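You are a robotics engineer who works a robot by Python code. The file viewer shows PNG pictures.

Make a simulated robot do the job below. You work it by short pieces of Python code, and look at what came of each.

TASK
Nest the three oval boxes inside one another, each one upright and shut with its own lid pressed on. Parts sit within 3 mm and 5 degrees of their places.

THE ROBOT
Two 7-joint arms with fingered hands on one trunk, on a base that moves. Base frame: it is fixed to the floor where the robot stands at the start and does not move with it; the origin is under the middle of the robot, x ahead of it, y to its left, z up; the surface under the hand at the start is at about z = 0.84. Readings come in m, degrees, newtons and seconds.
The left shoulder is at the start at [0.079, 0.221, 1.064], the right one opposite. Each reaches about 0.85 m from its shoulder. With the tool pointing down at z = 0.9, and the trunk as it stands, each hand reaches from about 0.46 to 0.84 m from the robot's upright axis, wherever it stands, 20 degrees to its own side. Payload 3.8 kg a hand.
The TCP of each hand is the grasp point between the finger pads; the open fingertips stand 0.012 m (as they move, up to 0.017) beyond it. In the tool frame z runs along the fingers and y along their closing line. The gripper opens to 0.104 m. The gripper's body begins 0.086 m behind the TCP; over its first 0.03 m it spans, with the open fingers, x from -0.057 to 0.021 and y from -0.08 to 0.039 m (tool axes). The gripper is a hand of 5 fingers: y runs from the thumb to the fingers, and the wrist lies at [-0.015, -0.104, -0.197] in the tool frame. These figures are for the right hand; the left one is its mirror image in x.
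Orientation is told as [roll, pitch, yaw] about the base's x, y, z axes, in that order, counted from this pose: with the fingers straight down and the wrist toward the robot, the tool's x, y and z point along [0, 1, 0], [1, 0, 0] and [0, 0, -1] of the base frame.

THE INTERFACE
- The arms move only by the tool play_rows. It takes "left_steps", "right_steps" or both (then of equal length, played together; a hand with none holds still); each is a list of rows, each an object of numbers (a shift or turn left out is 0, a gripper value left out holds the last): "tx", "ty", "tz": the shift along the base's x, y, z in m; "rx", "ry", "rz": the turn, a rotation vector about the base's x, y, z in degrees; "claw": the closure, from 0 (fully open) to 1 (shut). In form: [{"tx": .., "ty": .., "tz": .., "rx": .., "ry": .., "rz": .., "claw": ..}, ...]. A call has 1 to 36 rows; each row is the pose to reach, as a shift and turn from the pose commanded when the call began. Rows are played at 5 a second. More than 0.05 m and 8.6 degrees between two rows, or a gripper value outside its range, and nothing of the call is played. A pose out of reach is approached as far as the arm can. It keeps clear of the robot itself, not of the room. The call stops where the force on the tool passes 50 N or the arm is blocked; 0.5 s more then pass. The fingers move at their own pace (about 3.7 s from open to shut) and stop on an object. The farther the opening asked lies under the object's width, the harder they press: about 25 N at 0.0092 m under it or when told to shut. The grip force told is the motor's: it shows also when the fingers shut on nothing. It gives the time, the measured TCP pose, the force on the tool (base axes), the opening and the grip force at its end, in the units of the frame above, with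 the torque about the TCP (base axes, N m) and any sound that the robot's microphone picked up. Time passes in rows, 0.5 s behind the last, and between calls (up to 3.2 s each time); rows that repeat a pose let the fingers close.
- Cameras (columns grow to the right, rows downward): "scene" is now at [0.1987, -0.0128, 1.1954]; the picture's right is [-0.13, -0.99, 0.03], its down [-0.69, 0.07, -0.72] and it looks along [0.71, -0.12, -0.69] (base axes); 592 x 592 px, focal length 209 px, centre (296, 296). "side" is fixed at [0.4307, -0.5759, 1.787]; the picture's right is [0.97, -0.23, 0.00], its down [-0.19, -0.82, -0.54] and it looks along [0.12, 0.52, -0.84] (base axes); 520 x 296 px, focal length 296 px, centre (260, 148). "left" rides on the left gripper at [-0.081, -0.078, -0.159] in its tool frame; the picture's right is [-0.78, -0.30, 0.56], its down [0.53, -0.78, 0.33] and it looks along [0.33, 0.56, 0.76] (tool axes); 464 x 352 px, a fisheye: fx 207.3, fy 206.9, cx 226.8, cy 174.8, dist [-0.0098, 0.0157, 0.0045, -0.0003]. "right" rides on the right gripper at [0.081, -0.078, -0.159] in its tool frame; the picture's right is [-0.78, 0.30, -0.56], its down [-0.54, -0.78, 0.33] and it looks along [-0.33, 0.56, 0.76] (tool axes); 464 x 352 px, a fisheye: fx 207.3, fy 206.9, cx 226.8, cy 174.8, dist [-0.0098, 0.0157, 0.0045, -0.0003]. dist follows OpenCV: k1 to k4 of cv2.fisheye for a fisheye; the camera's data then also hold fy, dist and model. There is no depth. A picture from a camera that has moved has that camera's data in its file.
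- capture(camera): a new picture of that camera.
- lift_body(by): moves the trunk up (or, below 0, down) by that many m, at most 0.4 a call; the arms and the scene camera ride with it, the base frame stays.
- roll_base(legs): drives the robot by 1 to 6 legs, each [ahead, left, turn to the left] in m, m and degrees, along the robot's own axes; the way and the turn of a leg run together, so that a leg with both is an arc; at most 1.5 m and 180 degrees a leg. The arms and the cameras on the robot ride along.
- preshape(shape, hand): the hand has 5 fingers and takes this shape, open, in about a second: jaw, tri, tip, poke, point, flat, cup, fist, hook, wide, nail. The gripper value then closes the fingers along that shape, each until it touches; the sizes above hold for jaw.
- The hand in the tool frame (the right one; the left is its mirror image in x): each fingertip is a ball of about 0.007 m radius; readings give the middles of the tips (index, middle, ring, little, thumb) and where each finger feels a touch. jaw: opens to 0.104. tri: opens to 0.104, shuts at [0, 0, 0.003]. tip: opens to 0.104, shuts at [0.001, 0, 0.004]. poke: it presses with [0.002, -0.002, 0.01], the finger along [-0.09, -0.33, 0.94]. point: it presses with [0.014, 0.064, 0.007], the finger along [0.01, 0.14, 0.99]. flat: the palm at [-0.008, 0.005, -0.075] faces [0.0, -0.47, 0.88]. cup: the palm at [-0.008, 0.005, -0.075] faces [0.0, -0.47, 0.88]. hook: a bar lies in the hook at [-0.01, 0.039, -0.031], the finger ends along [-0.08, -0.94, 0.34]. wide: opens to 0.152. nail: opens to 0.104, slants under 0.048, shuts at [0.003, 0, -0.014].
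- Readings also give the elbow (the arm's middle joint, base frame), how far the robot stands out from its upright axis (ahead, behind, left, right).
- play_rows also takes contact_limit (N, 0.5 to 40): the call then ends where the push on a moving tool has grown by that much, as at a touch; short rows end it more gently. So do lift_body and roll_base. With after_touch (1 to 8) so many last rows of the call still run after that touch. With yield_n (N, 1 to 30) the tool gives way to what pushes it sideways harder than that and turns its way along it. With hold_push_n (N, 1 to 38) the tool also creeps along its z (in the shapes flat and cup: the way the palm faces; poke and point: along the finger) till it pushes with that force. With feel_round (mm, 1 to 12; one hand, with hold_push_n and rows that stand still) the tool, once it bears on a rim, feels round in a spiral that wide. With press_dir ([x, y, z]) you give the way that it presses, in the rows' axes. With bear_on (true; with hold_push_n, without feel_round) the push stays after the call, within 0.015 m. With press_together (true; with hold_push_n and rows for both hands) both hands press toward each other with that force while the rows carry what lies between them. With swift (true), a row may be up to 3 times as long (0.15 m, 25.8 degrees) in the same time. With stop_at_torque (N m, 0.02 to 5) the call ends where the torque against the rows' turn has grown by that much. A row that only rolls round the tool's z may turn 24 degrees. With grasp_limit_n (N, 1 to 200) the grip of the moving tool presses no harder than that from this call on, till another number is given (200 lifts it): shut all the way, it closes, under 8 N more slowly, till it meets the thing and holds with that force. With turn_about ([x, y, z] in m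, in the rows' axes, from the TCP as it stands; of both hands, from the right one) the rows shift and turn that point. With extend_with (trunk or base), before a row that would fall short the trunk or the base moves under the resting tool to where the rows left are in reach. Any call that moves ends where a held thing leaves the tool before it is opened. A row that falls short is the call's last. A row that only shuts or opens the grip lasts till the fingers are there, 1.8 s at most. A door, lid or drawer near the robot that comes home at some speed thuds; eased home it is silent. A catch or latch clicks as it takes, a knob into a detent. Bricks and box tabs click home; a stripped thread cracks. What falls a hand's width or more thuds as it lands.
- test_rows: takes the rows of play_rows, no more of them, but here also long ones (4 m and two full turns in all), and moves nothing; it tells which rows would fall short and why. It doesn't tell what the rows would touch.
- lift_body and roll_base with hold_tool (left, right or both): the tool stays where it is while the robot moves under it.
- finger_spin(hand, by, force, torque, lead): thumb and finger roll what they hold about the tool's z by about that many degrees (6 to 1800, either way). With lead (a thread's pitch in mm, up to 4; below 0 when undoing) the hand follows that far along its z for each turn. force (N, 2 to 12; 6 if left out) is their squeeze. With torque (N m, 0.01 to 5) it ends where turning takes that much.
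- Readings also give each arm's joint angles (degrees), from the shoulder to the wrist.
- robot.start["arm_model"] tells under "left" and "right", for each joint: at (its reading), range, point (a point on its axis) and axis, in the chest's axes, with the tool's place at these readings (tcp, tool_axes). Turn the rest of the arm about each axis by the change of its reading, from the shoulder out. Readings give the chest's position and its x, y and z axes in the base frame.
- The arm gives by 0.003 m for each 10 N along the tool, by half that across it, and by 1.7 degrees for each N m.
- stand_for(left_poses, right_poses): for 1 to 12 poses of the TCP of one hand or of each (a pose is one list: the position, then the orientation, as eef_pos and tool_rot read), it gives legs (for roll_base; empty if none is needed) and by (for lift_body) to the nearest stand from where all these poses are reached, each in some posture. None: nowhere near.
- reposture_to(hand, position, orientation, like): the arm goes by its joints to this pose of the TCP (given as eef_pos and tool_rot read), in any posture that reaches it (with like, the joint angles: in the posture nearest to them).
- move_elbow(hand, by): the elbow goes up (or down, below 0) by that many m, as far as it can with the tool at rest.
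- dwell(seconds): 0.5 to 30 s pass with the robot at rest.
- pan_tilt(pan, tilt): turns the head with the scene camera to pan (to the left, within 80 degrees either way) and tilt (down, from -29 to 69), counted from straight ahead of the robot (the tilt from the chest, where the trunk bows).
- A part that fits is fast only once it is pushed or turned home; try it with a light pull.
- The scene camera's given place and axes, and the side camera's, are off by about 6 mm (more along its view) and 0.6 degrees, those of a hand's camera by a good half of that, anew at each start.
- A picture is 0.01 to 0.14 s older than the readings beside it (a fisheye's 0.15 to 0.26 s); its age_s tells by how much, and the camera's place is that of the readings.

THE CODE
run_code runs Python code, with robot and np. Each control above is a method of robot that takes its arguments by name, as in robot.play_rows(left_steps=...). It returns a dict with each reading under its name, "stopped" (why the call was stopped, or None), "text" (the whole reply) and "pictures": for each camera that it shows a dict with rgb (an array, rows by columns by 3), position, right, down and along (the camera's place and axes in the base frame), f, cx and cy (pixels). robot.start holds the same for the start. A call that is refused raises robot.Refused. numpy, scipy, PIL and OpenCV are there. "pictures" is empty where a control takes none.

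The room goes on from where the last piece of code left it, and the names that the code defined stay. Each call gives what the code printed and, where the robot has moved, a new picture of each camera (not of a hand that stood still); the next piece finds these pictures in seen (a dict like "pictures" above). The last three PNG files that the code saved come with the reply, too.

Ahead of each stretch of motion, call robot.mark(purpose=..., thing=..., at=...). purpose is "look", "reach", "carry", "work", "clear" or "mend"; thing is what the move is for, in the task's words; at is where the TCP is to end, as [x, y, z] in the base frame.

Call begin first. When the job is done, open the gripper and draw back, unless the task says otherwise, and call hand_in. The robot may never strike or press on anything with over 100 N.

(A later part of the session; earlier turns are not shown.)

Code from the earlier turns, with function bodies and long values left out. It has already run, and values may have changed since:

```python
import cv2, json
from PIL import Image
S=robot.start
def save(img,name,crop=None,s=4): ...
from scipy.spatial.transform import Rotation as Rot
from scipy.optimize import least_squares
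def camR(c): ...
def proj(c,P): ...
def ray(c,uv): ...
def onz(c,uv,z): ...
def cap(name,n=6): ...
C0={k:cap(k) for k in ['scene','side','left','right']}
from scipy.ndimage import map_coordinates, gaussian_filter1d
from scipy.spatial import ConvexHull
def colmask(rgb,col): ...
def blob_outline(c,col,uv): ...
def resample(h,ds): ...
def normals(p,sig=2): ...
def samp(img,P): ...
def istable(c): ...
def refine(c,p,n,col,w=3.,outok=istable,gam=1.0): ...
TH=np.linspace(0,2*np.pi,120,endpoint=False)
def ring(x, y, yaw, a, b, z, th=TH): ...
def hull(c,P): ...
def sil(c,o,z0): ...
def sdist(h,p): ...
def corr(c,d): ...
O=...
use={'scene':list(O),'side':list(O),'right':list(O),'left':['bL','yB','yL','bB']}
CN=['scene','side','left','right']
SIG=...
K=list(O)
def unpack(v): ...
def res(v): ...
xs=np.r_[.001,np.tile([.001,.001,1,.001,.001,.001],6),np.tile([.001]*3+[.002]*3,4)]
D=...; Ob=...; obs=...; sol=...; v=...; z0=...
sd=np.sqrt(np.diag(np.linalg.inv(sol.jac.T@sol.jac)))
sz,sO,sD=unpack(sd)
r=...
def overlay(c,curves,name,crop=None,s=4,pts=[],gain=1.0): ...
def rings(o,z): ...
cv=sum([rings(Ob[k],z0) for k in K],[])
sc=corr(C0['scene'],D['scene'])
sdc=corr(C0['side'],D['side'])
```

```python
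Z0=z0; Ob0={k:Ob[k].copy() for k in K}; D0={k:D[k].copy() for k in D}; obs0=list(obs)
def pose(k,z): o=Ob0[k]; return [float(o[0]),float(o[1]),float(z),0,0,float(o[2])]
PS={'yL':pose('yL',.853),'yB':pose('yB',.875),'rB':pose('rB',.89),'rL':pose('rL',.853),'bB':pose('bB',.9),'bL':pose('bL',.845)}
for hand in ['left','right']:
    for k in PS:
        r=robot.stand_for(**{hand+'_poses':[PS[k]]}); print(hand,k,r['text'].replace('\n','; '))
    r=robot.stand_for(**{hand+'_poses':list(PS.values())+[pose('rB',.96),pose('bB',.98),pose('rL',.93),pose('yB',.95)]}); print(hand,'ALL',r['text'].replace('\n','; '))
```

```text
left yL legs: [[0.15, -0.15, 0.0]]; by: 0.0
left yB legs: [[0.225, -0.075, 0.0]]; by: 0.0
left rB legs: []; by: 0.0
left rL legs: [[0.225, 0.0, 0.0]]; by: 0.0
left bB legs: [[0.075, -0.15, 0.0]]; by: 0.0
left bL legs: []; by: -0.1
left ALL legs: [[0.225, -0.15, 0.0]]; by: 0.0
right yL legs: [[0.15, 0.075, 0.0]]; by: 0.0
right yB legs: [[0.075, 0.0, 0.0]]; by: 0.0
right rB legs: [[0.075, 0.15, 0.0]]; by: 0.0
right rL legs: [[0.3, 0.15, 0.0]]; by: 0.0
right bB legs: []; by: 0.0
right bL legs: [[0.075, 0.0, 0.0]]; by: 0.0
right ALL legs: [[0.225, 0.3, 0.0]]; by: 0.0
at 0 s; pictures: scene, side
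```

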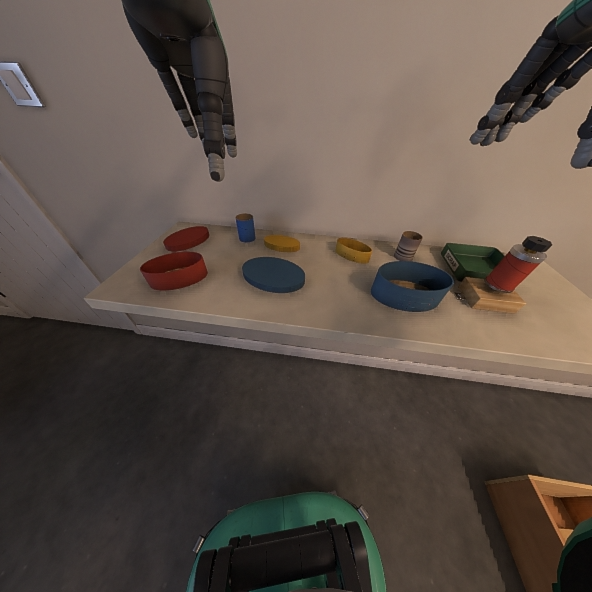

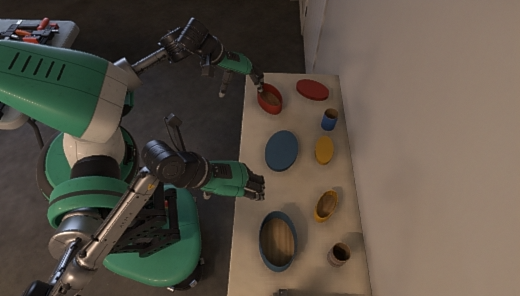

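```python
AM=S['arm_model']
R0=np.array([[0,1,0],[1,0,0],[0,0,-1.]]).T
def toolR(rpy): return Rot.from_euler('xyz',rpy,degrees=True).as_matrix()@R0
def rod(a,t):
    Kx=np.array([[0,-a[2],a[1]],[a[2],0,-a[0]],[-a[1],a[0],0]]); return np.eye(3)+np.sin(t)*Kx+(1-np.cos(t))*Kx@Kx
AMn={h:{k:np.array(v,float) for k,v in AM[h].items()} for h in AM}
def fk(h,q):
    m=AMn[h]; R=np.eye(3); t=np.zeros(3); pts=[]; ax=[]
    for i in range(7):
        a=m['axis'][i]/np.linalg.norm(m['axis'][i]); p=m['point'][i]
        pts.append(R@p+t); ax.append(R@a)
        Ri=rod(a,np.radians(q[i]-m['at'][i])); t=t+R@(p-Ri@p); R=R@Ri
    return R@m['tcp']+t,R@m['tool_axes'].T,np.array(pts),np.array(ax)
def ik(h,p,R,q0,marg=4):
    m=AMn[h]; lo=m['range'][:,0]+marg; hi=m['range'][:,1]-marg; lo[3]=15
    def f(q):
        pp,RR,_,_=fk(h,q); return np.r_[(pp-p),0.3*Rot.from_matrix(RR@R.T).as_rotvec()]
    def J(q):
        pp,RR,pts,ax=fk(h,q); return np.vstack([np.cross(ax,pp-pts).T,0.3*ax.T])*np.pi/180
    s=least_squares(f,np.clip(q0,lo+.1,hi-.1),jac=J,bounds=(lo,hi),max_nfev=40)
    return s.x,np.linalg.norm(s.fun)
CP=np.array(S['chest position']); CA=np.array(S['chest axes']).T
def reach(h,ps,b,q0=None):
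    Rz=Rot.from_euler('z',b[2],degrees=True).as_matrix(); cp=Rz@CP+[b[0],b[1],b[3]]; ca=Rz@CA
    return ik(h,ca.T@(np.array(ps[:3])-cp),ca.T@toolR(ps[3:]),AMn[h]['at'] if q0 is None else q0)
for b in [(.2,0,0,0),(.2,0,-15,0),(.225,-.1,0,0),(.2,0,0,.1),(.25,0,0,.1),(.2,-.05,0,-.07),(.25,.1,0,0)]:
    print(b)
    for h in ['left','right']:
        for k in PS:
            q,e=reach(h,PS[k],b); print('  ',h,k,np.round(q),round(e,3))
```

```text
(0.2, 0, 0, 0)
   left yL [ 83.  17. -67.  88.  45. -77.  41.] 0.001
   left yB [ 98. -14. -80.  61.  61. -65.  31.] 0.002
   left rB [ 76.  69. -56. 137.  53. -95.  76.] 0.004
   left rL [ 84.  37. -64.  84.  35. -98.  82.] 0.002
   left bB [114. -19. -90.  89.  62. -83.  98.] 0.073
   left bL [ 70.  30. -63. 125.  41. -89.  48.] 0.005
   right yL [-62. 143.  73. 107.  60. -76.  99.] 0.055
   right yB [-20. 138.  26. 120.  78. -65. 113.] 0.01
   right rB [-62. 143.  81. 127.  58. -55.  85.] 0.191
   right rL [-62. 143.  72. 107.  71. -28.  40.] 0.247
   right bB [ 59. 126. -46. 140.  92. -48.  41.] 0.056
   right bL [-62. 143.  76. 130.  63. -92. 122.] 0.058
(0.2, 0, -15, 0)
   left yL [ 78.  38. -60. 102.  46. -81.  45.] 0.01
   left yB [ 93.   9. -76.  83.  54. -73.  42.] 0.0
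   left rB [ 51. 102. -33. 140.  67. -79.  79.] 0.035
   left rL [  76.   61.  -57.   95.   41. -100.   85.] 0.015
   left bB [112. -19. -90.  81.  62. -96. 101.] 0.005
   left bL [ 51.  45. -43. 139.  37. -95.  50.] 0.0
   right yL [-62. 143.  74. 114.  57. -62.  94.] 0.151
   right yB [-62. 143.  75. 105.  63. -86. 101.] 0.007
   right rB [-62. 143.  81. 133.  56. -45.  80.] 0.27
   right rL [-62. 143.  74. 117.  66. -22.  40.] 0.353
   right bB [ 15. 116.   2. 140.  79. -50.  59.] 0.02
   right bL [-62. 143.  77. 132.  59. -78. 113.] 0.129
(0.225, -0.1, 0, 0)
   left yL [ 77.  33. -61. 103.  50. -78.  36.] 0.007
   left yB [ 86.   6. -70.  92.  51. -76.  33.] 0.0
   left rB [ 87.  97. -69. 140.  62. -74.  65.] 0.001
   left rL [ 81.  51. -61.  87.  40. -93.  74.] 0.01
   left bB [117. -19. -90.  98.  66. -94. 105.] 0.002
   left bL [ 57.  52. -49. 139.  48. -84.  42.] 0.001
   right yL [-62. 143.  75. 115.  60. -74. 106.] 0.121
   right yB [-43. 141.  56. 120.  75. -87. 123.] 0.001
   right rB [-62. 143.  81. 130.  56. -51.  89.] 0.276
   right rL [-62. 143.  73. 112.  64. -26.  49.] 0.32
   right bB [ 17. 118.   8. 140.  93. -65.  67.] 0.105
   right bL [-62. 143.  78. 133.  64. -86. 125.] 0.136
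(0.2, 0, 0, 0.1)
   left yL [ 84.  18. -83.  84.  44. -62.  48.] 0.0
   left yB [ 78.  -9. -77.  69.  41. -62.  32.] 0.023
   left rB [ 61.  69. -61. 134.  36. -85.  80.] 0.006
   left rL [ 74.  35. -64.  80.  28. -89.  85.] 0.002
   left bB [ 82. -19. -90.  88.  31. -90.  91.] 0.071
   left bL [ 63.  34. -73. 121.  29. -76.  51.] 0.001
   right yL [-62. 143.  59. 108.  54. -63. 108.] 0.08
   right yB [-43. 136.  35. 116.  61. -68. 123.] 0.0
   right rB [-62. 143.  69. 128.  48. -48.  91.] 0.209
   right rL [-62. 143.  64. 106.  73. -20.  35.] 0.273
   right bB [ 26. 127. -45. 140.  47. -24.  81.] 0.052
   right bL [-62. 143.  60. 130.  53. -79. 129.] 0.083
(0.25, 0, 0, 0.1)
   left yL [ 72.  21. -73.  96.  34. -72.  48.] 0.0
   left yB [ 71. -13. -72.  73.  32. -70.  32.] 0.002
   left rB [ 71.  74. -73. 140.  37. -84.  85.] 0.024
   left rL [ 70.  41. -63.  90.  29. -92.  87.] 0.016
   left bB [ 74. -19. -90.  94.  24. -95.  92.] 0.08
   left bL [ 52.  33. -68. 130.  21. -83.  50.] 0.001
   right yL [-62. 143.  59. 115.  52. -69. 113.] 0.064
   right yB [-29. 135.  20. 129.  59. -62. 130.] 0.02
   right rB [-62. 143.  69. 133.  47. -51.  95.] 0.206
   right rL [-62. 143.  64. 111.  64. -23.  46.] 0.253
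   right bB [   1.    5.   47.  140.   36. -105.  -14.] 0.081
   right bL [-62. 143.  59. 137.  52. -82. 134.] 0.082
(0.2, -0.05, 0, -0.07)
   left yL [ 87.  22. -59.  93.  51. -84.  35.] 0.0
   left yB [ 98.  -4. -70.  77.  59. -76.  31.] 0.007
   left rB [ 84.  77. -50. 134.  66. -95.  67.] 0.003
   left rL [  91.   42.  -62.   84.   40. -101.   74.] 0.0
   left bB [135. -19. -90.  87.  83. -81.  98.] 0.029
   left bL [ 82.  41. -59. 130.  58. -89.  49.] 0.0
   right yL [-62. 143.  83. 108.  63. -81.  96.] 0.086
   right yB [-23. 141.  43. 115.  87. -79. 109.] 0.001
   right rB [-62. 143.  88. 127.  63. -56.  82.] 0.231
   right rL [-62. 143.  79. 108.  73. -30.  39.] 0.279
   right bB [ 70. 106. -28. 140.  94. -81.  52.] 0.055
   right bL [-62. 143.  87. 129.  69. -96. 118.] 0.092
(0.25, 0.1, 0, 0)
   left yL [104.   5. -92.  84.  58. -68.  62.] 0.0
   left yB [104. -19. -90.  65.  64. -57.  46.] 0.049
   left rB [  88.   49.  -70.  140.   52. -111.   95.] 0.011
   left rL [  85.   29.  -68.   92.   36. -109.   94.] 0.004
   left bB [113. -19. -90.  92.  60. -75. 102.] 0.162
   left bL [ 95.  15. -87. 120.  47. -84.  75.] 0.0
   right yL [-45. 142.  53. 113.  68. -70. 102.] 0.005
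   right yB [ -1. 121.   6. 127.  69. -67. 102.] 0.0
   right rB [-62. 143.  82. 133.  60. -66.  87.] 0.105
   right rL [-56. 143.  66. 107.  85. -29.  29.] 0.156
   right bB [139. 141. -98. 140.  79. -84.  10.] 0.019
   right bL [-54. 139.  66. 140.  65. -95. 128.] 0.006
at 0 s; pictures: none, as the robot has not moved
```

```python
def ik(h,p,R,q0,marg=3):
    m=AMn[h]; lo=m['range'][:,0]+marg; hi=m['range'][:,1]-marg; lo[3]=20
    q=np.clip(np.array(q0,float),lo+1,hi-1)
    for it in range(70):
        pp,RR,pts,ax=fk(h,q); e=np.r_[p-pp,0.3*Rot.from_matrix(R@RR.T).as_rotvec()]
        J=np.vstack([np.cross(ax,pp-pts).T,0.3*ax.T])
        Jp=J.T@np.linalg.inv(J@J.T+1e-5*np.eye(6)); dq=np.degrees(Jp@e)
        g=np.exp(-(q-lo)/8)-np.exp(-(hi-q)/8)
        if it<60: dq+=(np.eye(7)-Jp@J)@g*8
        dq*=min(1,12/np.abs(dq).max()); q=np.clip(q+dq,lo,hi)
    return q,np.linalg.norm(e)
ql=[80,25,-65,100,50,-80,55]
allp=dict(PS); allp['rBu']=pose('rB',.96); allp['bBu']=pose('bB',.98); allp['rLu']=pose('rL',.93)
out=[]
import time; t=time.time()
for bx in [.12,.16,.2]:
  for by in [-.02,-.08,-.14]:
    for hd in [0,-15,-25]:
        b=(bx,by,hd,0); ms={}
        for k,ps in allp.items():
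            q,e=reach('left',ps,b,ql); rg=AMn['left']['range'].copy(); rg[3,0]=25
            ms[k]=min((q-rg[:,0]).min(),(rg[:,1]-q).min())-e*1000
        out.append((min(ms.values()),b,{k:round(x) for k,x in ms.items()}))
out.sort(key=lambda x:-x[0])
for o in out[:14]: print(o)
print(time.time()-t)
b=out[0][1]
for k,ps in allp.items():
    q,e=reach('left',ps,b,ql); pts=fk('left',q)[2]; print(k,np.round(q),round(e,4),'elbow',CP+CA@pts[3],'wrist',CP+CA@pts[5])
```

```text
(np.float64(16.127007110089984), (0.12, -0.14, 0, 0), {'yL': 48, 'yB': 29, 'rB': 29, 'rL': 24, 'bB': 16, 'bL': 25, 'rBu': 30, 'bBu': 16, 'rLu': 23})
(np.float64(14.821360330443227), (0.16, -0.14, 0, 0), {'yL': 45, 'yB': 33, 'rB': 20, 'rL': 31, 'bB': 15, 'bL': 16, 'rBu': 23, 'bBu': 16, 'rLu': 25})
(np.float64(14.402253955716313), (0.12, -0.08, -15, 0), {'yL': 45, 'yB': 42, 'rB': 15, 'rL': 28, 'bB': 22, 'bL': 14, 'rBu': 18, 'bBu': 23, 'rLu': 22})
(np.float64(12.854917595788924), (0.12, -0.14, -15, 0), {'yL': 47, 'yB': 43, 'rB': 20, 'rL': 33, 'bB': 22, 'bL': 13, 'rBu': 23, 'bBu': 23, 'rLu': 26})
(np.float64(10.511899349668491), (0.12, -0.02, -15, 0), {'yL': 43, 'yB': 31, 'rB': 12, 'rL': 24, 'bB': 11, 'bL': 18, 'rBu': 15, 'bBu': 11, 'rLu': 18})
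(np.float64(7.971011833514277), (0.2, -0.14, 0, 0), {'yL': 43, 'yB': 36, 'rB': 12, 'rL': 28, 'bB': 13, 'bL': 8, 'rBu': 15, 'bBu': 14, 'rLu': 22})
(np.float64(6.825561407480771), (0.12, -0.08, -25, 0), {'yL': 42, 'yB': 42, 'rB': 11, 'rL': 31, 'bB': 22, 'bL': 7, 'rBu': 13, 'bBu': 22, 'rLu': 22})
(np.float64(6.566361950440332), (0.12, -0.02, -25, 0), {'yL': 43, 'yB': 42, 'rB': 7, 'rL': 25, 'bB': 21, 'bL': 10, 'rBu': 10, 'bBu': 21, 'rLu': 17})
(np.float64(6.303582184121684), (0.12, -0.14, -25, 0), {'yL': 40, 'yB': 42, 'rB': 16, 'rL': 38, 'bB': 22, 'bL': 6, 'rBu': 18, 'bBu': 23, 'rLu': 27})
(np.float64(6.184052130166849), (0.16, -0.08, -15, 0), {'yL': 42, 'yB': 41, 'rB': 7, 'rL': 26, 'bB': 20, 'bL': 6, 'rBu': 10, 'bBu': 21, 'rLu': 19})
(np.float64(4.480451912727754), (0.16, -0.14, -15, 0), {'yL': 39, 'yB': 41, 'rB': 12, 'rL': 32, 'bB': 23, 'bL': 4, 'rBu': 15, 'bBu': 24, 'rLu': 23})
(np.float64(4.157735190226891), (0.12, -0.08, 0, 0), {'yL': 44, 'yB': 18, 'rB': 25, 'rL': 28, 'bB': 4, 'bL': 28, 'rBu': 24, 'bBu': 4, 'rLu': 27})
(np.float64(3.8910650246788636), (0.16, -0.02, -15, 0), {'yL': 40, 'yB': 34, 'rB': 4, 'rL': 21, 'bB': 9, 'bL': 10, 'rBu': 7, 'bBu': 9, 'rLu': 16})
(np.float64(3.219569878851248), (0.16, -0.08, 0, 0), {'yL': 44, 'yB': 22, 'rB': 16, 'rL': 27, 'bB': 3, 'bL': 19, 'rBu': 19, 'bBu': 4, 'rLu': 22})
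3.34794020652771
yL [ 85.  29. -64.  77.  58. -67.  20.] 0.0 elbow [0.3375 0.3391 0.9908] wrist [0.5943 0.1418 1.0503]
yB [ 91.   6. -70.  71.  62. -67.  16.] 0.0 elbow [0.3669 0.2246 1.0086] wrist [ 0.5488 -0.0423  1.0723]
rB [ 72.  80. -51. 115.  59. -75.  52.] 0.0 elbow [0.1518 0.5049 1.0393] wrist [0.439  0.3511 1.0873]
rL [ 90.  34. -62.  49.  36. -78.  60.] 0.0 elbow [0.3324 0.3616 1.017 ] wrist [0.6577 0.323  1.0503]
bB [109.  -7. -88.  95.  58. -91.  90.] 0.0 elbow [0.3639 0.1575 1.0879] wrist [ 0.3236 -0.1692  1.0973]
bL [ 75.  55. -61. 119.  59. -69.  31.] 0.0 elbow [0.2506 0.4456 0.9833] wrist [0.4445 0.186  1.0423]
rBu [ 81.  77. -48. 113.  64. -85.  48.] 0.0 elbow [0.1674 0.501  1.0467] wrist [0.439  0.3511 1.1573]
bBu [123.  -7. -85.  92.  72. -90.  87.] 0.0 elbow [0.3492 0.1585 1.1581] wrist [ 0.3236 -0.1692  1.1773]
rLu [ 98.  33. -62.  48.  38. -84.  55.] 0.0 elbow [0.3388 0.3572 1.0528] wrist [0.6577 0.323  1.1273]
at 0 s; pictures: none, as the robot has not moved
```

```python
ST=S
def cur(h): return np.array(ST[h+'_eef_pos']),np.array(ST[h+'_tool_rot'])
def row(p0,rpy0,p,rpy,claw=None):
    rv=(Rot.from_euler('xyz',rpy,degrees=True)*Rot.from_euler('xyz',rpy0,degrees=True).inv()).as_rotvec(degrees=True)
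    d=np.array(p)-p0; r=dict(tx=d[0],ty=d[1],tz=d[2],rx=rv[0],ry=rv[1],rz=rv[2])
    if claw is not None: r['claw']=claw
    return {k:float(x) for k,x in r.items()}
seq=[('yL',.95),('yL',.853),('yL',.91),('yB',.91),('yB',.872),('yB',.96),('rB',.96),('rB',.895),('rB',.95),('rL',.94),('rL',.853),('rL',.93),('rB',.93),('rB',.885),('rB',.98),('bB',.98),('bB',.91),('bB',.96),('bL',.95),('bL',.845),('bL',.94),('bB',.94),('bB',.89)]
for b in [(.15,-.14,0),(.15,-.12,-10),(.12,-.11,-12),(.17,-.14,-6)]:
    Rz=Rot.from_euler('z',-b[2],degrees=True).as_matrix()
    L=[];Rr=[]
    for k,z in seq:
        ps=pose(k,z); L.append(row(*cur('left'),Rz@(np.array(ps[:3])-[b[0],b[1],0]),[0,0,ps[5]-b[2]])); Rr.append(row(*cur('right'),[.36,-.56,1.17],[0,0,0]))
    r=robot.test_rows(left_steps=L,right_steps=Rr); print(b,r['text'])
```

```text
(0.15, -0.14, 0) every row is in reach
left fingertips at the last pose, as now bent (base frame): [[0.448, -0.223, 0.887], [0.452, -0.206, 0.886], [0.457, -0.19, 0.89], [0.457, -0.174, 0.909], [0.335, -0.193, 0.888]]
right fingertips at the last pose, as now bent (base frame): [[0.418, -0.555, 1.167], [0.419, -0.572, 1.166], [0.419, -0.589, 1.17], [0.417, -0.604, 1.189], [0.301, -0.561, 1.168]]
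(0.15, -0.12, -10) every row is in reach
left fingertips at the last pose, as now bent (base frame): [[0.483, -0.161, 0.887], [0.485, -0.144, 0.886], [0.486, -0.127, 0.89], [0.484, -0.112, 0.909], [0.366, -0.151, 0.888]]
right fingertips at the last pose, as now bent (base frame): [[0.418, -0.555, 1.167], [0.419, -0.572, 1.166], [0.419, -0.589, 1.17], [0.417, -0.604, 1.189], [0.301, -0.561, 1.168]]
(0.12, -0.11, -12) every row is in reach
left fingertips at the last pose, as now bent (base frame): [[0.52, -0.147, 0.887], [0.521, -0.13, 0.886], [0.522, -0.113, 0.89], [0.519, -0.098, 0.909], [0.403, -0.142, 0.888]]
right fingertips at the last pose, as now bent (base frame): [[0.418, -0.555, 1.167], [0.419, -0.572, 1.166], [0.419, -0.589, 1.17], [0.417, -0.604, 1.189], [0.301, -0.561, 1.168]]
(0.17, -0.14, -6) every row is in reach
left fingertips at the last pose, as now bent (base frame): [[0.449, -0.177, 0.887], [0.452, -0.16, 0.886], [0.454, -0.143, 0.89], [0.453, -0.128, 0.909], [0.333, -0.159, 0.888]]
right fingertips at the last pose, as now bent (base frame): [[0.418, -0.555, 1.167], [0.419, -0.572, 1.166], [0.419, -0.589, 1.17], [0.417, -0.604, 1.189], [0.301, -0.561, 1.168]]
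at 0 s; pictures: scene, side
```

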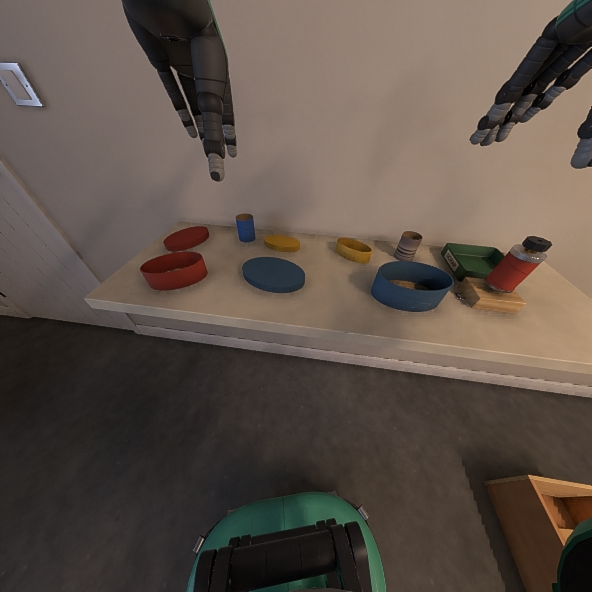

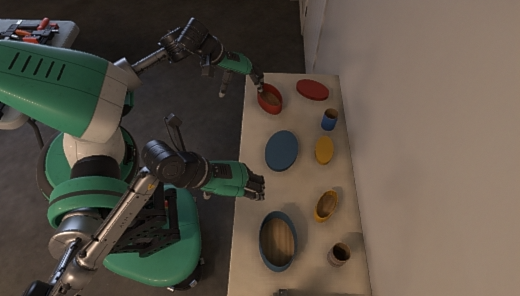

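```python
robot.mark(purpose='reach',thing='lid of the small yellow box',at=[0.804,-0.054,0.853])
ST=robot.roll_base(legs=[[0.139,-0.098,-10]]); print(ST['text'])
C1={k:cap(k,4) for k in CN}
for cn in CN:
    c=corr(C1[cn],D[cn]); print(cn,C1[cn]['position'])
cv=sum([rings(Ob[k],z0) for k in K],[])
overlay(corr(C1['scene'],D['scene']),cv,'a.png',(0,180,440,400),4)
overlay(corr(C1['left'],D['left']),cv,'b.png',None,3)
```

```text
t: 1.9
left_eef_pos: [0.6446, -0.1595, 1.1394]
left_tool_rot: [0.0, -0.1, -10.0]
left_ft_force: [0.4, -0.1, 0.4]
left_wrist_torque: [-0.04, -0.03, -0.01]
left_grip_width: 0.1037
left_grasp_force: 0.0
left_shape: jaw
left_fingertips: [[-0.0068, 0.0579, 0.0035], [0.0107, 0.0588, 0.0035], [0.0272, 0.059, -0.0008], [0.0435, 0.057, -0.0195], [0.0001, -0.0594, 0.0017]]
left_joint angles: [114.1, 21.3, -54.2, 95.3, 65.0, -115.2, 60.3]
left_elbow: [0.5276, 0.1281, 1.1327]
right_eef_pos: [0.5065, -0.4668, 1.1719]
right_tool_rot: [0.0, -0.2, -10.1]
right_ft_force: [0.2, -0.1, 0.2]
right_wrist_torque: [0.01, 0.02, -0.05]
right_grip_width: 0.1038
right_grasp_force: 0.1
right_shape: jaw
right_fingertips: [[0.0062, 0.0571, 0.0029], [-0.0112, 0.0594, 0.0041], [-0.0279, 0.0583, 0.0004], [-0.0438, 0.0571, -0.0188], [-0.0003, -0.0594, 0.0021]]
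right_joint angles: [20.3, 119.6, 35.1, 110.4, 114.1, -82.2, 35.1]
right_elbow: [0.1296, -0.5849, 1.2243]
trunk travel left (down, up): [-0.152, 0.305]
robot x, y, heading: [0.1304, -0.1114, -9.9]
stands out: [0.592, 0.357, 0.381, 0.544]
chest position: [0.1674, -0.1156, 1.0738]
chest axes: [[0.9559, -0.1707, -0.2391], [0.1756, 0.9845, -0.001], [0.2356, -0.041, 0.971]]
head pan, tilt: [-7.7, 30.0]
scene [ 0.322  -0.156   1.1959]
side [ 0.4307 -0.5759  1.787 ]
left [ 0.5533 -0.2261  1.2999]
right [ 0.4432 -0.3725  1.3311]
at 2 s; pictures: scene, right, left, side, a.png, b.png
```

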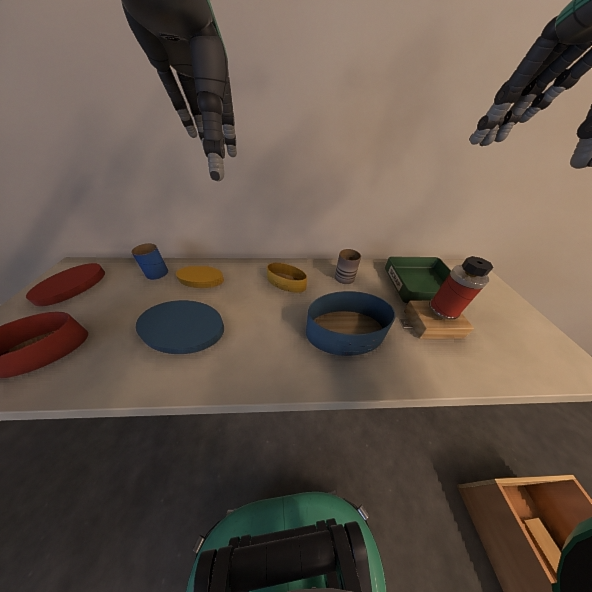

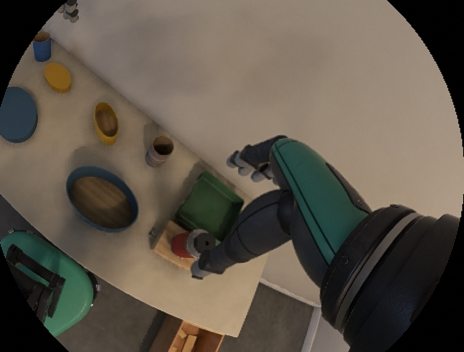

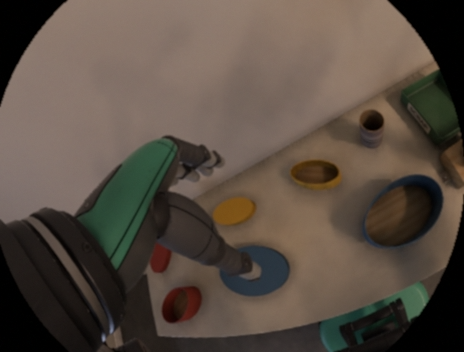

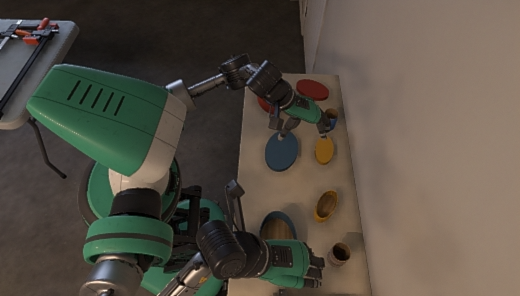

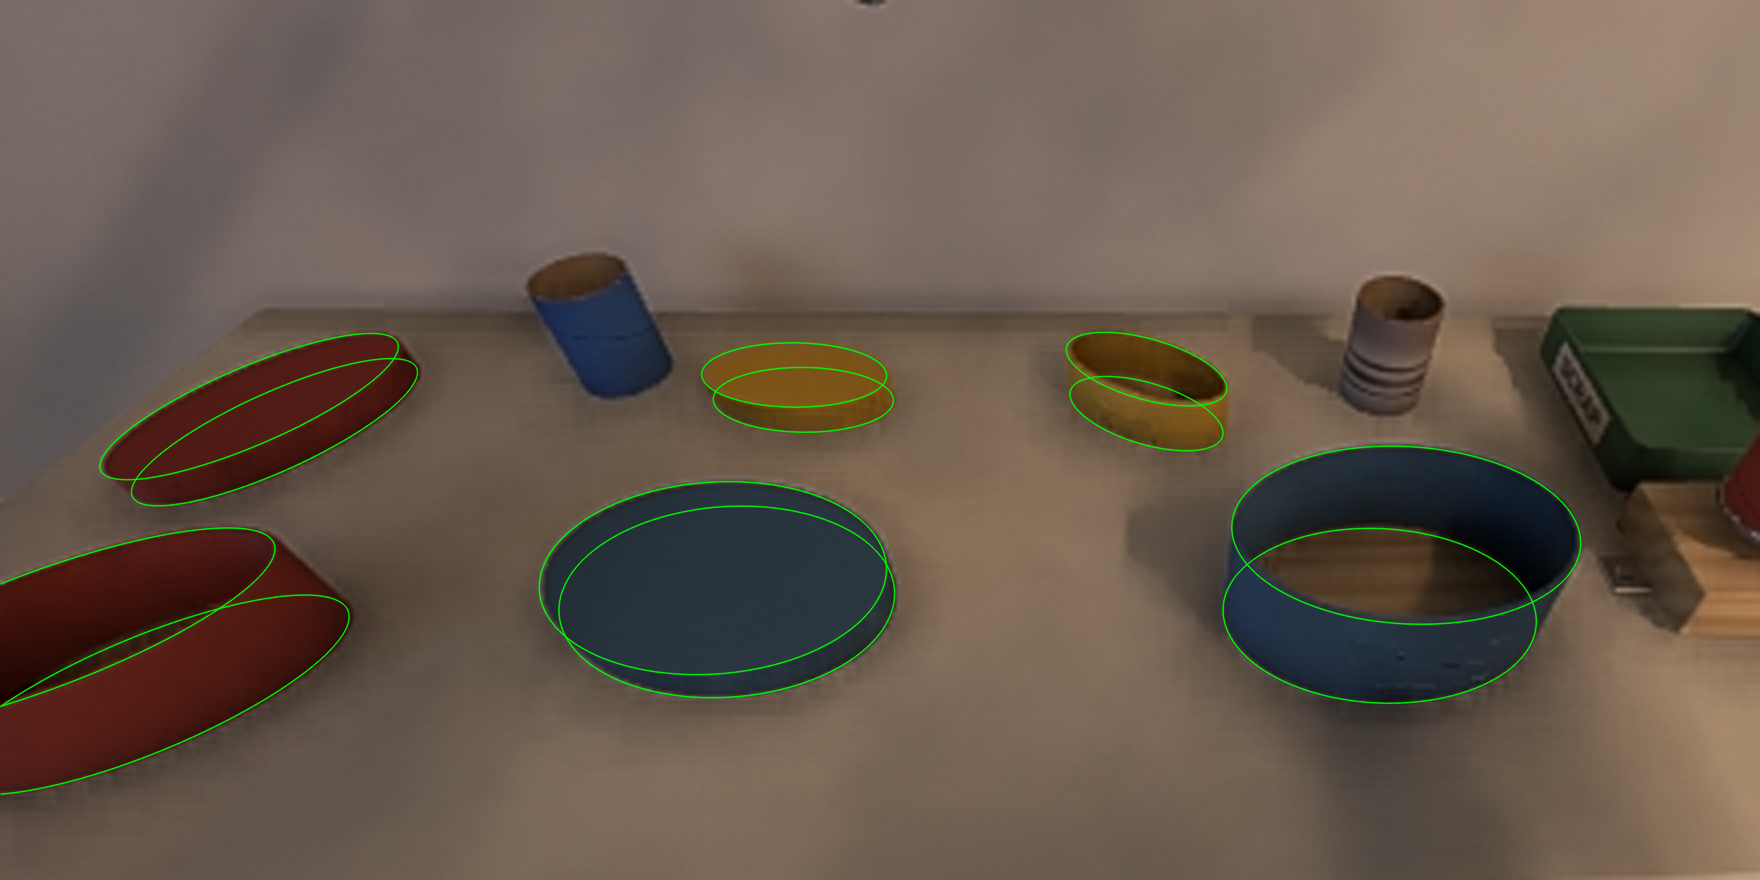

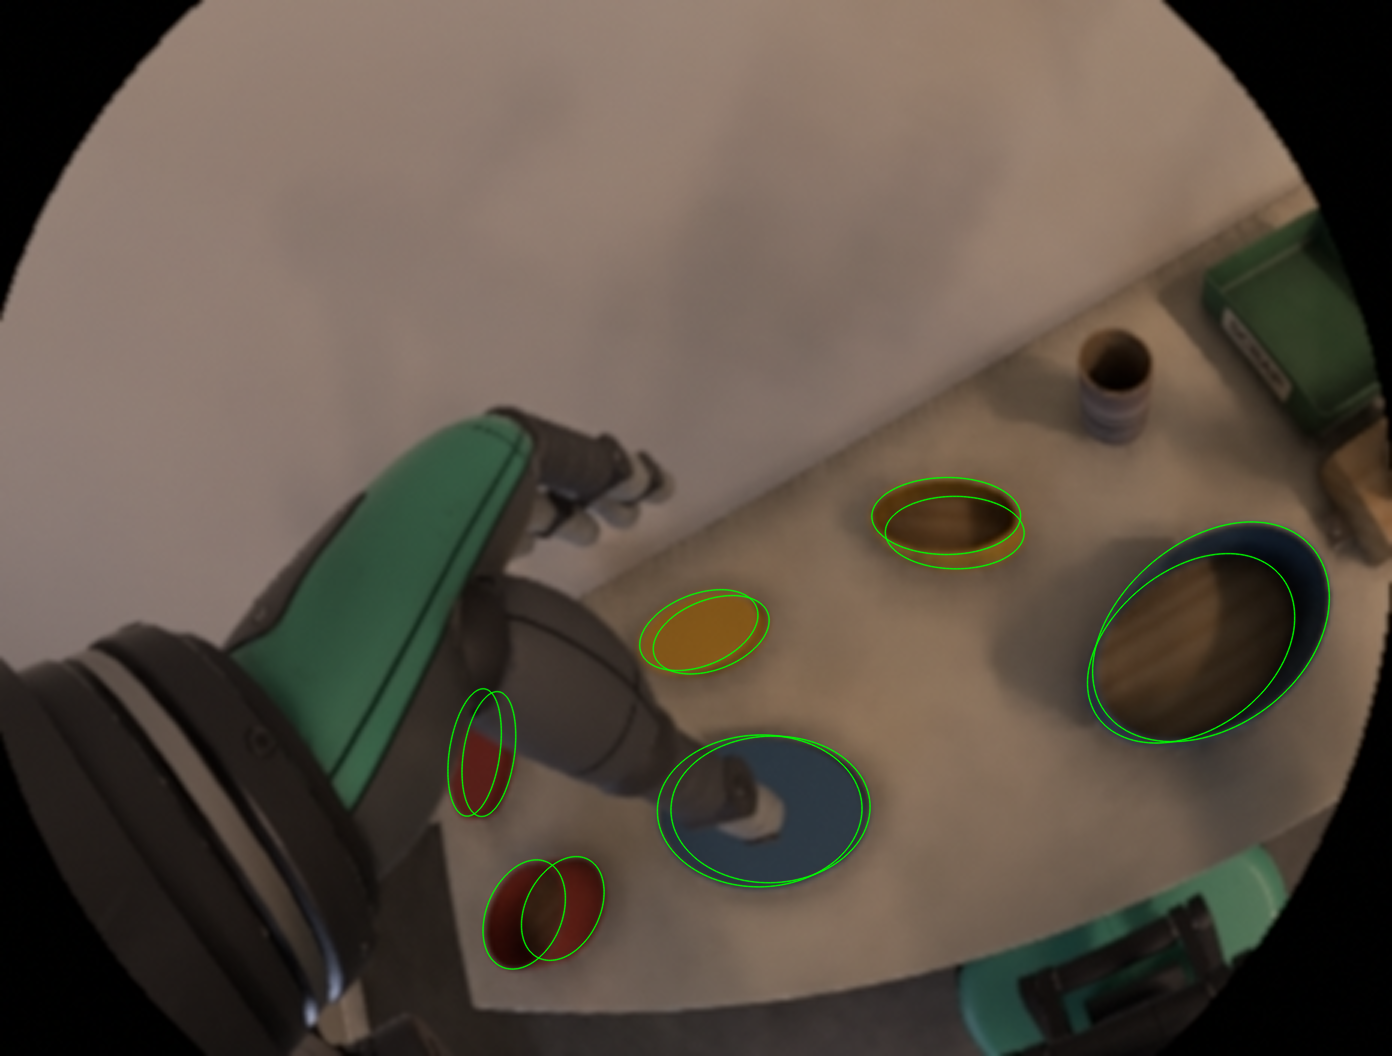

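```python
from scipy.interpolate import PchipInterpolator
def path(h,wps,n=None,claw=None,step=.035,c0=None):
    p0,r0=cur(h); W=np.array([np.r_[p0,r0]]+[np.array(w,float) for w in wps])
    d=np.maximum(np.linalg.norm(np.diff(W[:,:3],axis=0),axis=1),np.linalg.norm(np.diff(W[:,3:],axis=0),axis=1)*.005)+1e-6
    s=np.r_[0,np.cumsum(d)]; f=PchipInterpolator(s,W)
    if n is None: n=int(np.ceil(s[-1]*1.35/step))+1
    u=np.arange(1,n+1)/n; u=0.4*u+0.6*(3*u**2-2*u**3)
    return [row(p0,r0,w[:3],w[3:],claw) for w in f(u*s[-1])]
def brief(r,h='left'):
    skip=('right_' if h=='left' else 'left_','trunk','robot x','stands','chest','head',h+'_elbow')
    print('\n'.join(l for l in r['text'].split('\n') if not l.startswith(skip))); 
    if r['stopped']: print('STOPPED',r['stopped'])
def go(wps,n=None,claw=None,step=.035,**kw):
    global ST
    ST=robot.play_rows(left_steps=path('left',wps,n,claw,step),**kw); brief(ST); return ST
o=Ob['yL']
L=path('left',[[o[0]-.03,o[1]-.015,.99,0,0,o[2]+2],[o[0],o[1],.91,0,0,o[2]]],n=14,claw=0.15)
Rr=path('right',[[.39,-.70,1.16,0,0,0]],n=14)
t=robot.test_rows(left_steps=L,right_steps=Rr); print(t['text'])
if t['text'].startswith('every row'):
    ST=robot.preshape(shape='tri',hand='left'); print(ST['left_fingertips'])
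    ST=robot.play_rows(left_steps=L,right_steps=Rr); print(ST['text'])
```

```text
every row is in reach
left fingertips at the last pose, as now bent (base frame): [[0.856, -0.083, 0.908], [0.864, -0.068, 0.907], [0.872, -0.053, 0.911], [0.875, -0.038, 0.93], [0.752, -0.031, 0.909]]
right fingertips at the last pose, as now bent (base frame): [[0.449, -0.695, 1.157], [0.45, -0.712, 1.156], [0.45, -0.729, 1.16], [0.448, -0.744, 1.179], [0.332, -0.701, 1.158]]
[[-0.0098, 0.0582, 0.0026], [0.0089, 0.0593, 0.0044], [0.0251, -0.0085, -0.05], [0.0367, -0.0081, -0.0557], [0.0001, -0.0594, 0.0017]]
t: 6.1
left_eef_pos: [0.8044, -0.0551, 0.9102]
left_tool_rot: [0.0, 0.3, -23.9]
left_ft_force: [-0.2, -0.6, -0.5]
left_wrist_torque: [0.02, -0.03, -0.02]
left_grip_width: 0.0893
left_grasp_force: 0.1
left_shape: tri
left_fingertips: [[-0.0092, 0.052, 0.0045], [0.0091, 0.0522, 0.004], [0.0241, -0.0069, -0.0548], [0.0358, -0.0072, -0.0616], [-0.0011, -0.0519, 0.0032]]
left_joint angles: [92.7, 44.4, -67.5, 89.8, 64.0, -72.1, 29.6]
left_elbow: [0.5016, 0.2381, 1.0312]
right_eef_pos: [0.3907, -0.7017, 1.1614]
right_tool_rot: [0.2, 0.0, -0.1]
right_ft_force: [-0.3, -0.1, 0.0]
right_wrist_torque: [-0.02, 0.03, 0.04]
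right_grip_width: 0.1038
right_grasp_force: 0.1
right_shape: jaw
right_fingertips: [[0.0062, 0.0571, 0.0029], [-0.0112, 0.0594, 0.0041], [-0.0279, 0.0583, 0.0004], [-0.0438, 0.0571, -0.0188], [-0.0003, -0.0594, 0.0021]]
right_joint angles: [41.6, 87.0, 33.0, 86.8, 92.1, -114.3, -10.4]
right_elbow: [0.1385, -0.6344, 1.0755]
left joints allow a turn about the tool's z of: [90.0, -120.0]
right joints allow a turn about the tool's z of: [30.0, -60.0]
trunk travel left (down, up): [-0.152, 0.305]
robot x, y, heading: [0.1304, -0.1114, -9.9]
stands out: [0.731, 0.357, 0.482, 0.612]
chest position: [0.1704, -0.1179, 1.0743]
chest axes: [[0.9557, -0.1701, -0.2402], [0.1752, 0.9845, 0.0001], [0.2364, -0.0422, 0.9707]]
head pan, tilt: [-7.7, 30.0]
at 6 s; pictures: scene, right, left, side
```

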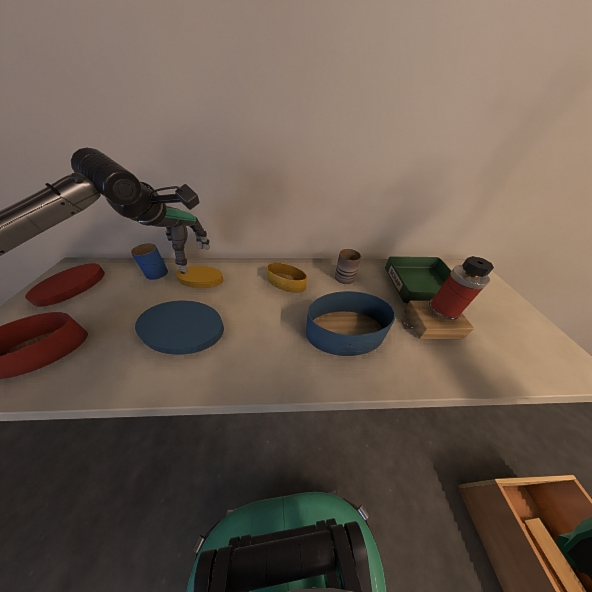

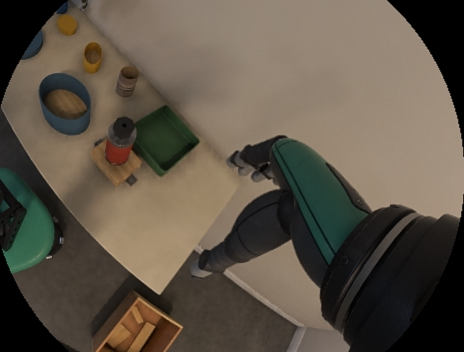

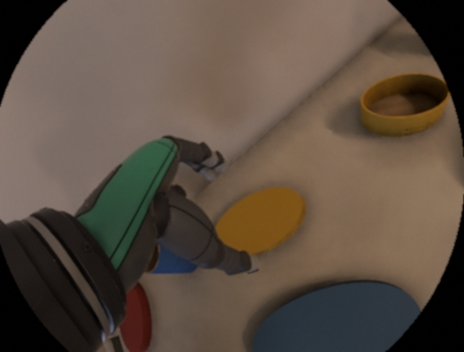

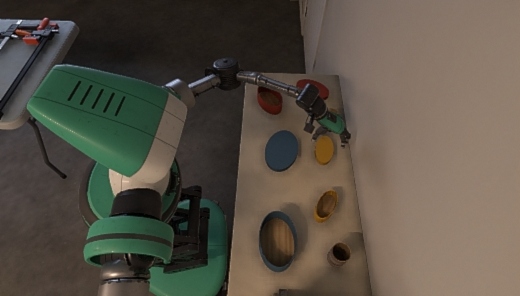

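```python
CH={'y':2,'r':1,'b':0}
def refine2(c,p,n,col,w=2.,outok=istable,ch=None,minc=14,inok=None):
    img=c['rgb'].astype(float); ch=CH[col] if ch is None else ch
    H,W=img.shape[:2]; ok=(p[:,0]>4)&(p[:,0]<W-5)&(p[:,1]>4)&(p[:,1]<H-5)
    if c.get('model')=='fisheye': ok&=np.hypot(p[:,0]-c['cx'],p[:,1]-c['cy'])<228
    p=p[ok]; n=n[ok]
    if len(p)==0: return np.zeros((0,2))
    m=8
    s=np.arange(-w-2.25,w+2.26,0.25); pr=samp(img,p[:,None]+s[None,:,None]*n[:,None]); out=[]
    for i in range(len(p)):
        y=pr[i,:,ch]; g=np.abs(gaussian_filter1d(y,2,order=1))
        cands=[j for j in range(m+1,len(s)-m-1) if g[j]>=g[j-1] and g[j]>=g[j+1] and (colmask(pr[i,j-m],col) if inok is None else inok(pr[i,j-m])) and outok(pr[i,j+m])]
        if not cands: continue
        j=max(cands,key=lambda j:g[j]); q=y[j-m:j+m+1]
        if abs(q[-1]-q[0])<minc: continue
        f=np.clip((q-q[0])/(q[-1]-q[0]),0,1); e=s[j+m]-0.25*(f.sum()-0.5*(f[0]+f[-1]))
        out.append(p[i]+e*n[i])
    return np.array(out).reshape(-1,2)
VIEWS=[]
def addview(c,keys,pre=False):
    VIEWS.append(dict(c=c,keys=list(keys),pre=pre,n=np.zeros(6),e={}))
BO=np.zeros(3); EB={cn:0. for cn in CN}
def vcam(V,Dc=None,n=None,bo=None):
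    c=V['c']; c=corr(c,(D[c['name']] if Dc is None else Dc)+(V['n'] if n is None else n))
    if V['pre'] and c['name']!='side':
        bo=BO if bo is None else bo; Rz=rod([0,0,1],bo[2]); c['position']=Rz@c['position']+[bo[0],bo[1],0]
        for k in ['right','down','along']: c[k]=Rz@c[k]
    return c
def edges(V,w):
    c=vcam(V)
    for k in V['keys']:
        p=resample(sil(c,Ob[k],z0),1.5); V['e'][k]=refine2(c,p,normals(p),k[0],w)
def rob(r,s=.5): return np.sign(r)*np.sqrt(s*s*np.log1p(r*r/(s*s)))
VS=np.r_[[.0003]*3,[np.radians(.1)]*3]
ZP=[.84,.01]
def bundle(verbose=True):
    global z0,BO
    from scipy.sparse import lil_matrix
    KK=list(Ob); oi={k:1+6*i for i,k in enumerate(KK)}; n0=1+6*len(KK); ci={cn:n0+7*i for i,cn in enumerate(CN)}; bi=n0+28; vi=bi+3
    x=np.r_[z0,np.concatenate([Ob[k] for k in KK]),np.concatenate([np.r_[D[cn],EB[cn]] for cn in CN]),BO,np.concatenate([V['n'] for V in VIEWS])]
    sig=np.r_[ZP[1],np.tile([1,1,1000,1,1,1],len(KK)),np.concatenate([np.r_[SIG[cn],.2] for cn in CN]),[.002,.002,.003],np.tile(VS,len(VIEWS))]
    eps=np.r_[1e-5,np.tile([1e-5,1e-5,1e-2,1e-5,1e-5,1e-5],len(KK)),np.full(len(x)-n0,1e-5)]
    mu=np.r_[ZP[0],x[1:n0],np.zeros(len(x)-n0)]
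    def f(x,j,k):
        V=VIEWS[j]; a=ci[V['c']['name']]
        return sdist(sil(vcam(V,x[a:a+6],x[vi+6*j:vi+6*j+6],x[bi:bi+3]),x[oi[k]:oi[k]+6],x[0]),V['e'][k])-x[a+6]
    for it in range(6):
        Hs=np.diag(1/sig**2); g=(x-mu)/sig**2; info=[]
        for j,V in enumerate(VIEWS):
            a=ci[V['c']['name']]
            for k in V['keys']:
                if len(V['e'][k])<8: continue
                r=f(x,j,k); idx=[0]+list(range(oi[k],oi[k]+6))+list(range(a,a+7))+list(range(bi,bi+3))+list(range(vi+6*j,vi+6*j+6))
                J=[]
                for i in idx:
                    x2=x.copy(); x2[i]+=eps[i]; J.append((f(x2,j,k)-r)/eps[i])
                J=np.array(J).T; w=1/(1+(r/.3)**2)/.5**2
                Hs[np.ix_(idx,idx)]+=J.T@(J*w[:,None]); g[idx]+=J.T@(w*r); info.append((j,V['c']['name'],k,len(r),round(float(np.median(np.abs(r))),2)))
        x=x-np.linalg.solve(Hs,g)
    sd=np.sqrt(np.diag(np.linalg.inv(Hs)))
    z0=x[0]; BO=x[bi:bi+3]
    for k in KK: Ob[k]=x[oi[k]:oi[k]+6].copy()
    for cn in CN: D[cn]=x[ci[cn]:ci[cn]+6].copy(); EB[cn]=x[ci[cn]+6]
    for j,V in enumerate(VIEWS): V['n']=x[vi+6*j:vi+6*j+6].copy()
    if verbose:
        print('z0',z0,sd[0],'BO',BO)
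        for k in KK: print(k,Ob[k],sd[oi[k]:oi[k]+3])
        for cn in CN: print(cn,D[cn][:3],np.degrees(D[cn][3:]),round(EB[cn],2),sd[ci[cn]:ci[cn]+3])
        print(info[-12:])
        for V in VIEWS[-4:]: print(V['c']['name'],V['n'][:3],np.degrees(V['n'][3:]))
for cn in CN: addview(C0[cn],use[cn],True)
addview(C1['scene'],K); addview(C1['left'],['yB','yL','bB','bL','rB']); addview(C1['right'],['yB','yL','bB','bL'])
C2={k:cap(k,4) for k in CN}
addview(C2['scene'],['yB','bB','bL','rB','rL']); addview(C2['right'],['yB','bB','yL']); addview(C2['left'],['yB','yL','bL','rL'])
for V in VIEWS: edges(V,3)
bundle(False)
for V in VIEWS: edges(V,1.25)
bundle()
cv=sum([rings(Ob[k],z0) for k in K],[])
def tips(r=None):
    r=ST if r is None else r
    return np.array(r['left_eef_pos'])+np.array(r['left_fingertips'])@toolR(r['left_tool_rot']).T
def ball(c,p,r=.007):
    d=p-c['position']; d/=np.linalg.norm(d); u=np.cross(d,[0,0,1.]); u/=np.linalg.norm(u); w=np.cross(d,u)
    return p+r*(np.outer(np.cos(TH),u)+np.outer(np.sin(TH),w))
c=vcam(VIEWS[-1])
overlay(c,cv+[ball(c,p) for p in tips()[[0,1,4]]],'a.png',(140,50,464,352),5,pts=list(VIEWS[-1]['e'].values()),gain=1.3)
```

```text
z0 0.8341840537261562 0.0019634754004227276 BO [-0.0005  0.0021 -0.0001]
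bB [  0.5399  -0.3428 -11.5565   0.0852   0.0571   0.0658] [0.0015 0.0014 0.1781]
bL [  0.6464  -0.0124 -29.5289   0.0895   0.0613   0.0193] [0.0017 0.0015 0.2031]
yB [  0.7304  -0.264  -45.7229   0.0574   0.03     0.0366] [0.0015 0.0014 0.2039]
yL [  0.8037  -0.0485 -23.8171   0.0607   0.034    0.0192] [0.0017 0.0015 0.2463]
rB [ 0.6613  0.2364 17.2602  0.0712  0.0433  0.052 ] [0.002  0.0018 0.3238]
rL [ 0.8604  0.2586 46.9125  0.0749  0.0473  0.0199] [0.0021 0.002  0.3642]
scene [-0.0042  0.0015 -0.0083] [-0.4842 -0.0524 -0.0165] -0.03 [0.0016 0.0015 0.002 ]
side [-0.0049 -0.0024 -0.005 ] [ 0.1628  0.3529 -0.0438] -0.15 [0.0027 0.0025 0.0023]
left [-0.0011  0.0025  0.0044] [-0.5421  0.1559 -0.1017] -0.13 [0.0015 0.0014 0.002 ]
right [ 0.0021  0.0036 -0.0022] [-0.1242 -0.1256 -0.0767] -0.01 [0.0015 0.0013 0.002 ]
[(7, 'scene', 'yB', 76, 0.13), (7, 'scene', 'bB', 161, 0.1), (7, 'scene', 'bL', 152, 0.08), (7, 'scene', 'rB', 128, 0.06), (7, 'scene', 'rL', 126, 0.07), (8, 'right', 'yB', 54, 0.21), (8, 'right', 'bB', 123, 0.12), (8, 'right', 'yL', 35, 0.29), (9, 'left', 'yB', 132, 0.12), (9, 'left', 'yL', 128, 0.14), (9, 'left', 'bL', 26, 0.1), (9, 'left', 'rL', 62, 0.08)]
right [ 0.0003 -0.0001  0.0001] [0.0624 0.1896 0.0057]
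scene [-0.      0.     -0.0001] [-0.0015  0.0038 -0.0033]
right [-0.0001  0.0002 -0.0001] [-0.0427 -0.1302 -0.031 ]
left [-0.0006  0.0001 -0.0004] [-0.1587 -0.2001 -0.1374]
at 6 s; pictures: a.png
```

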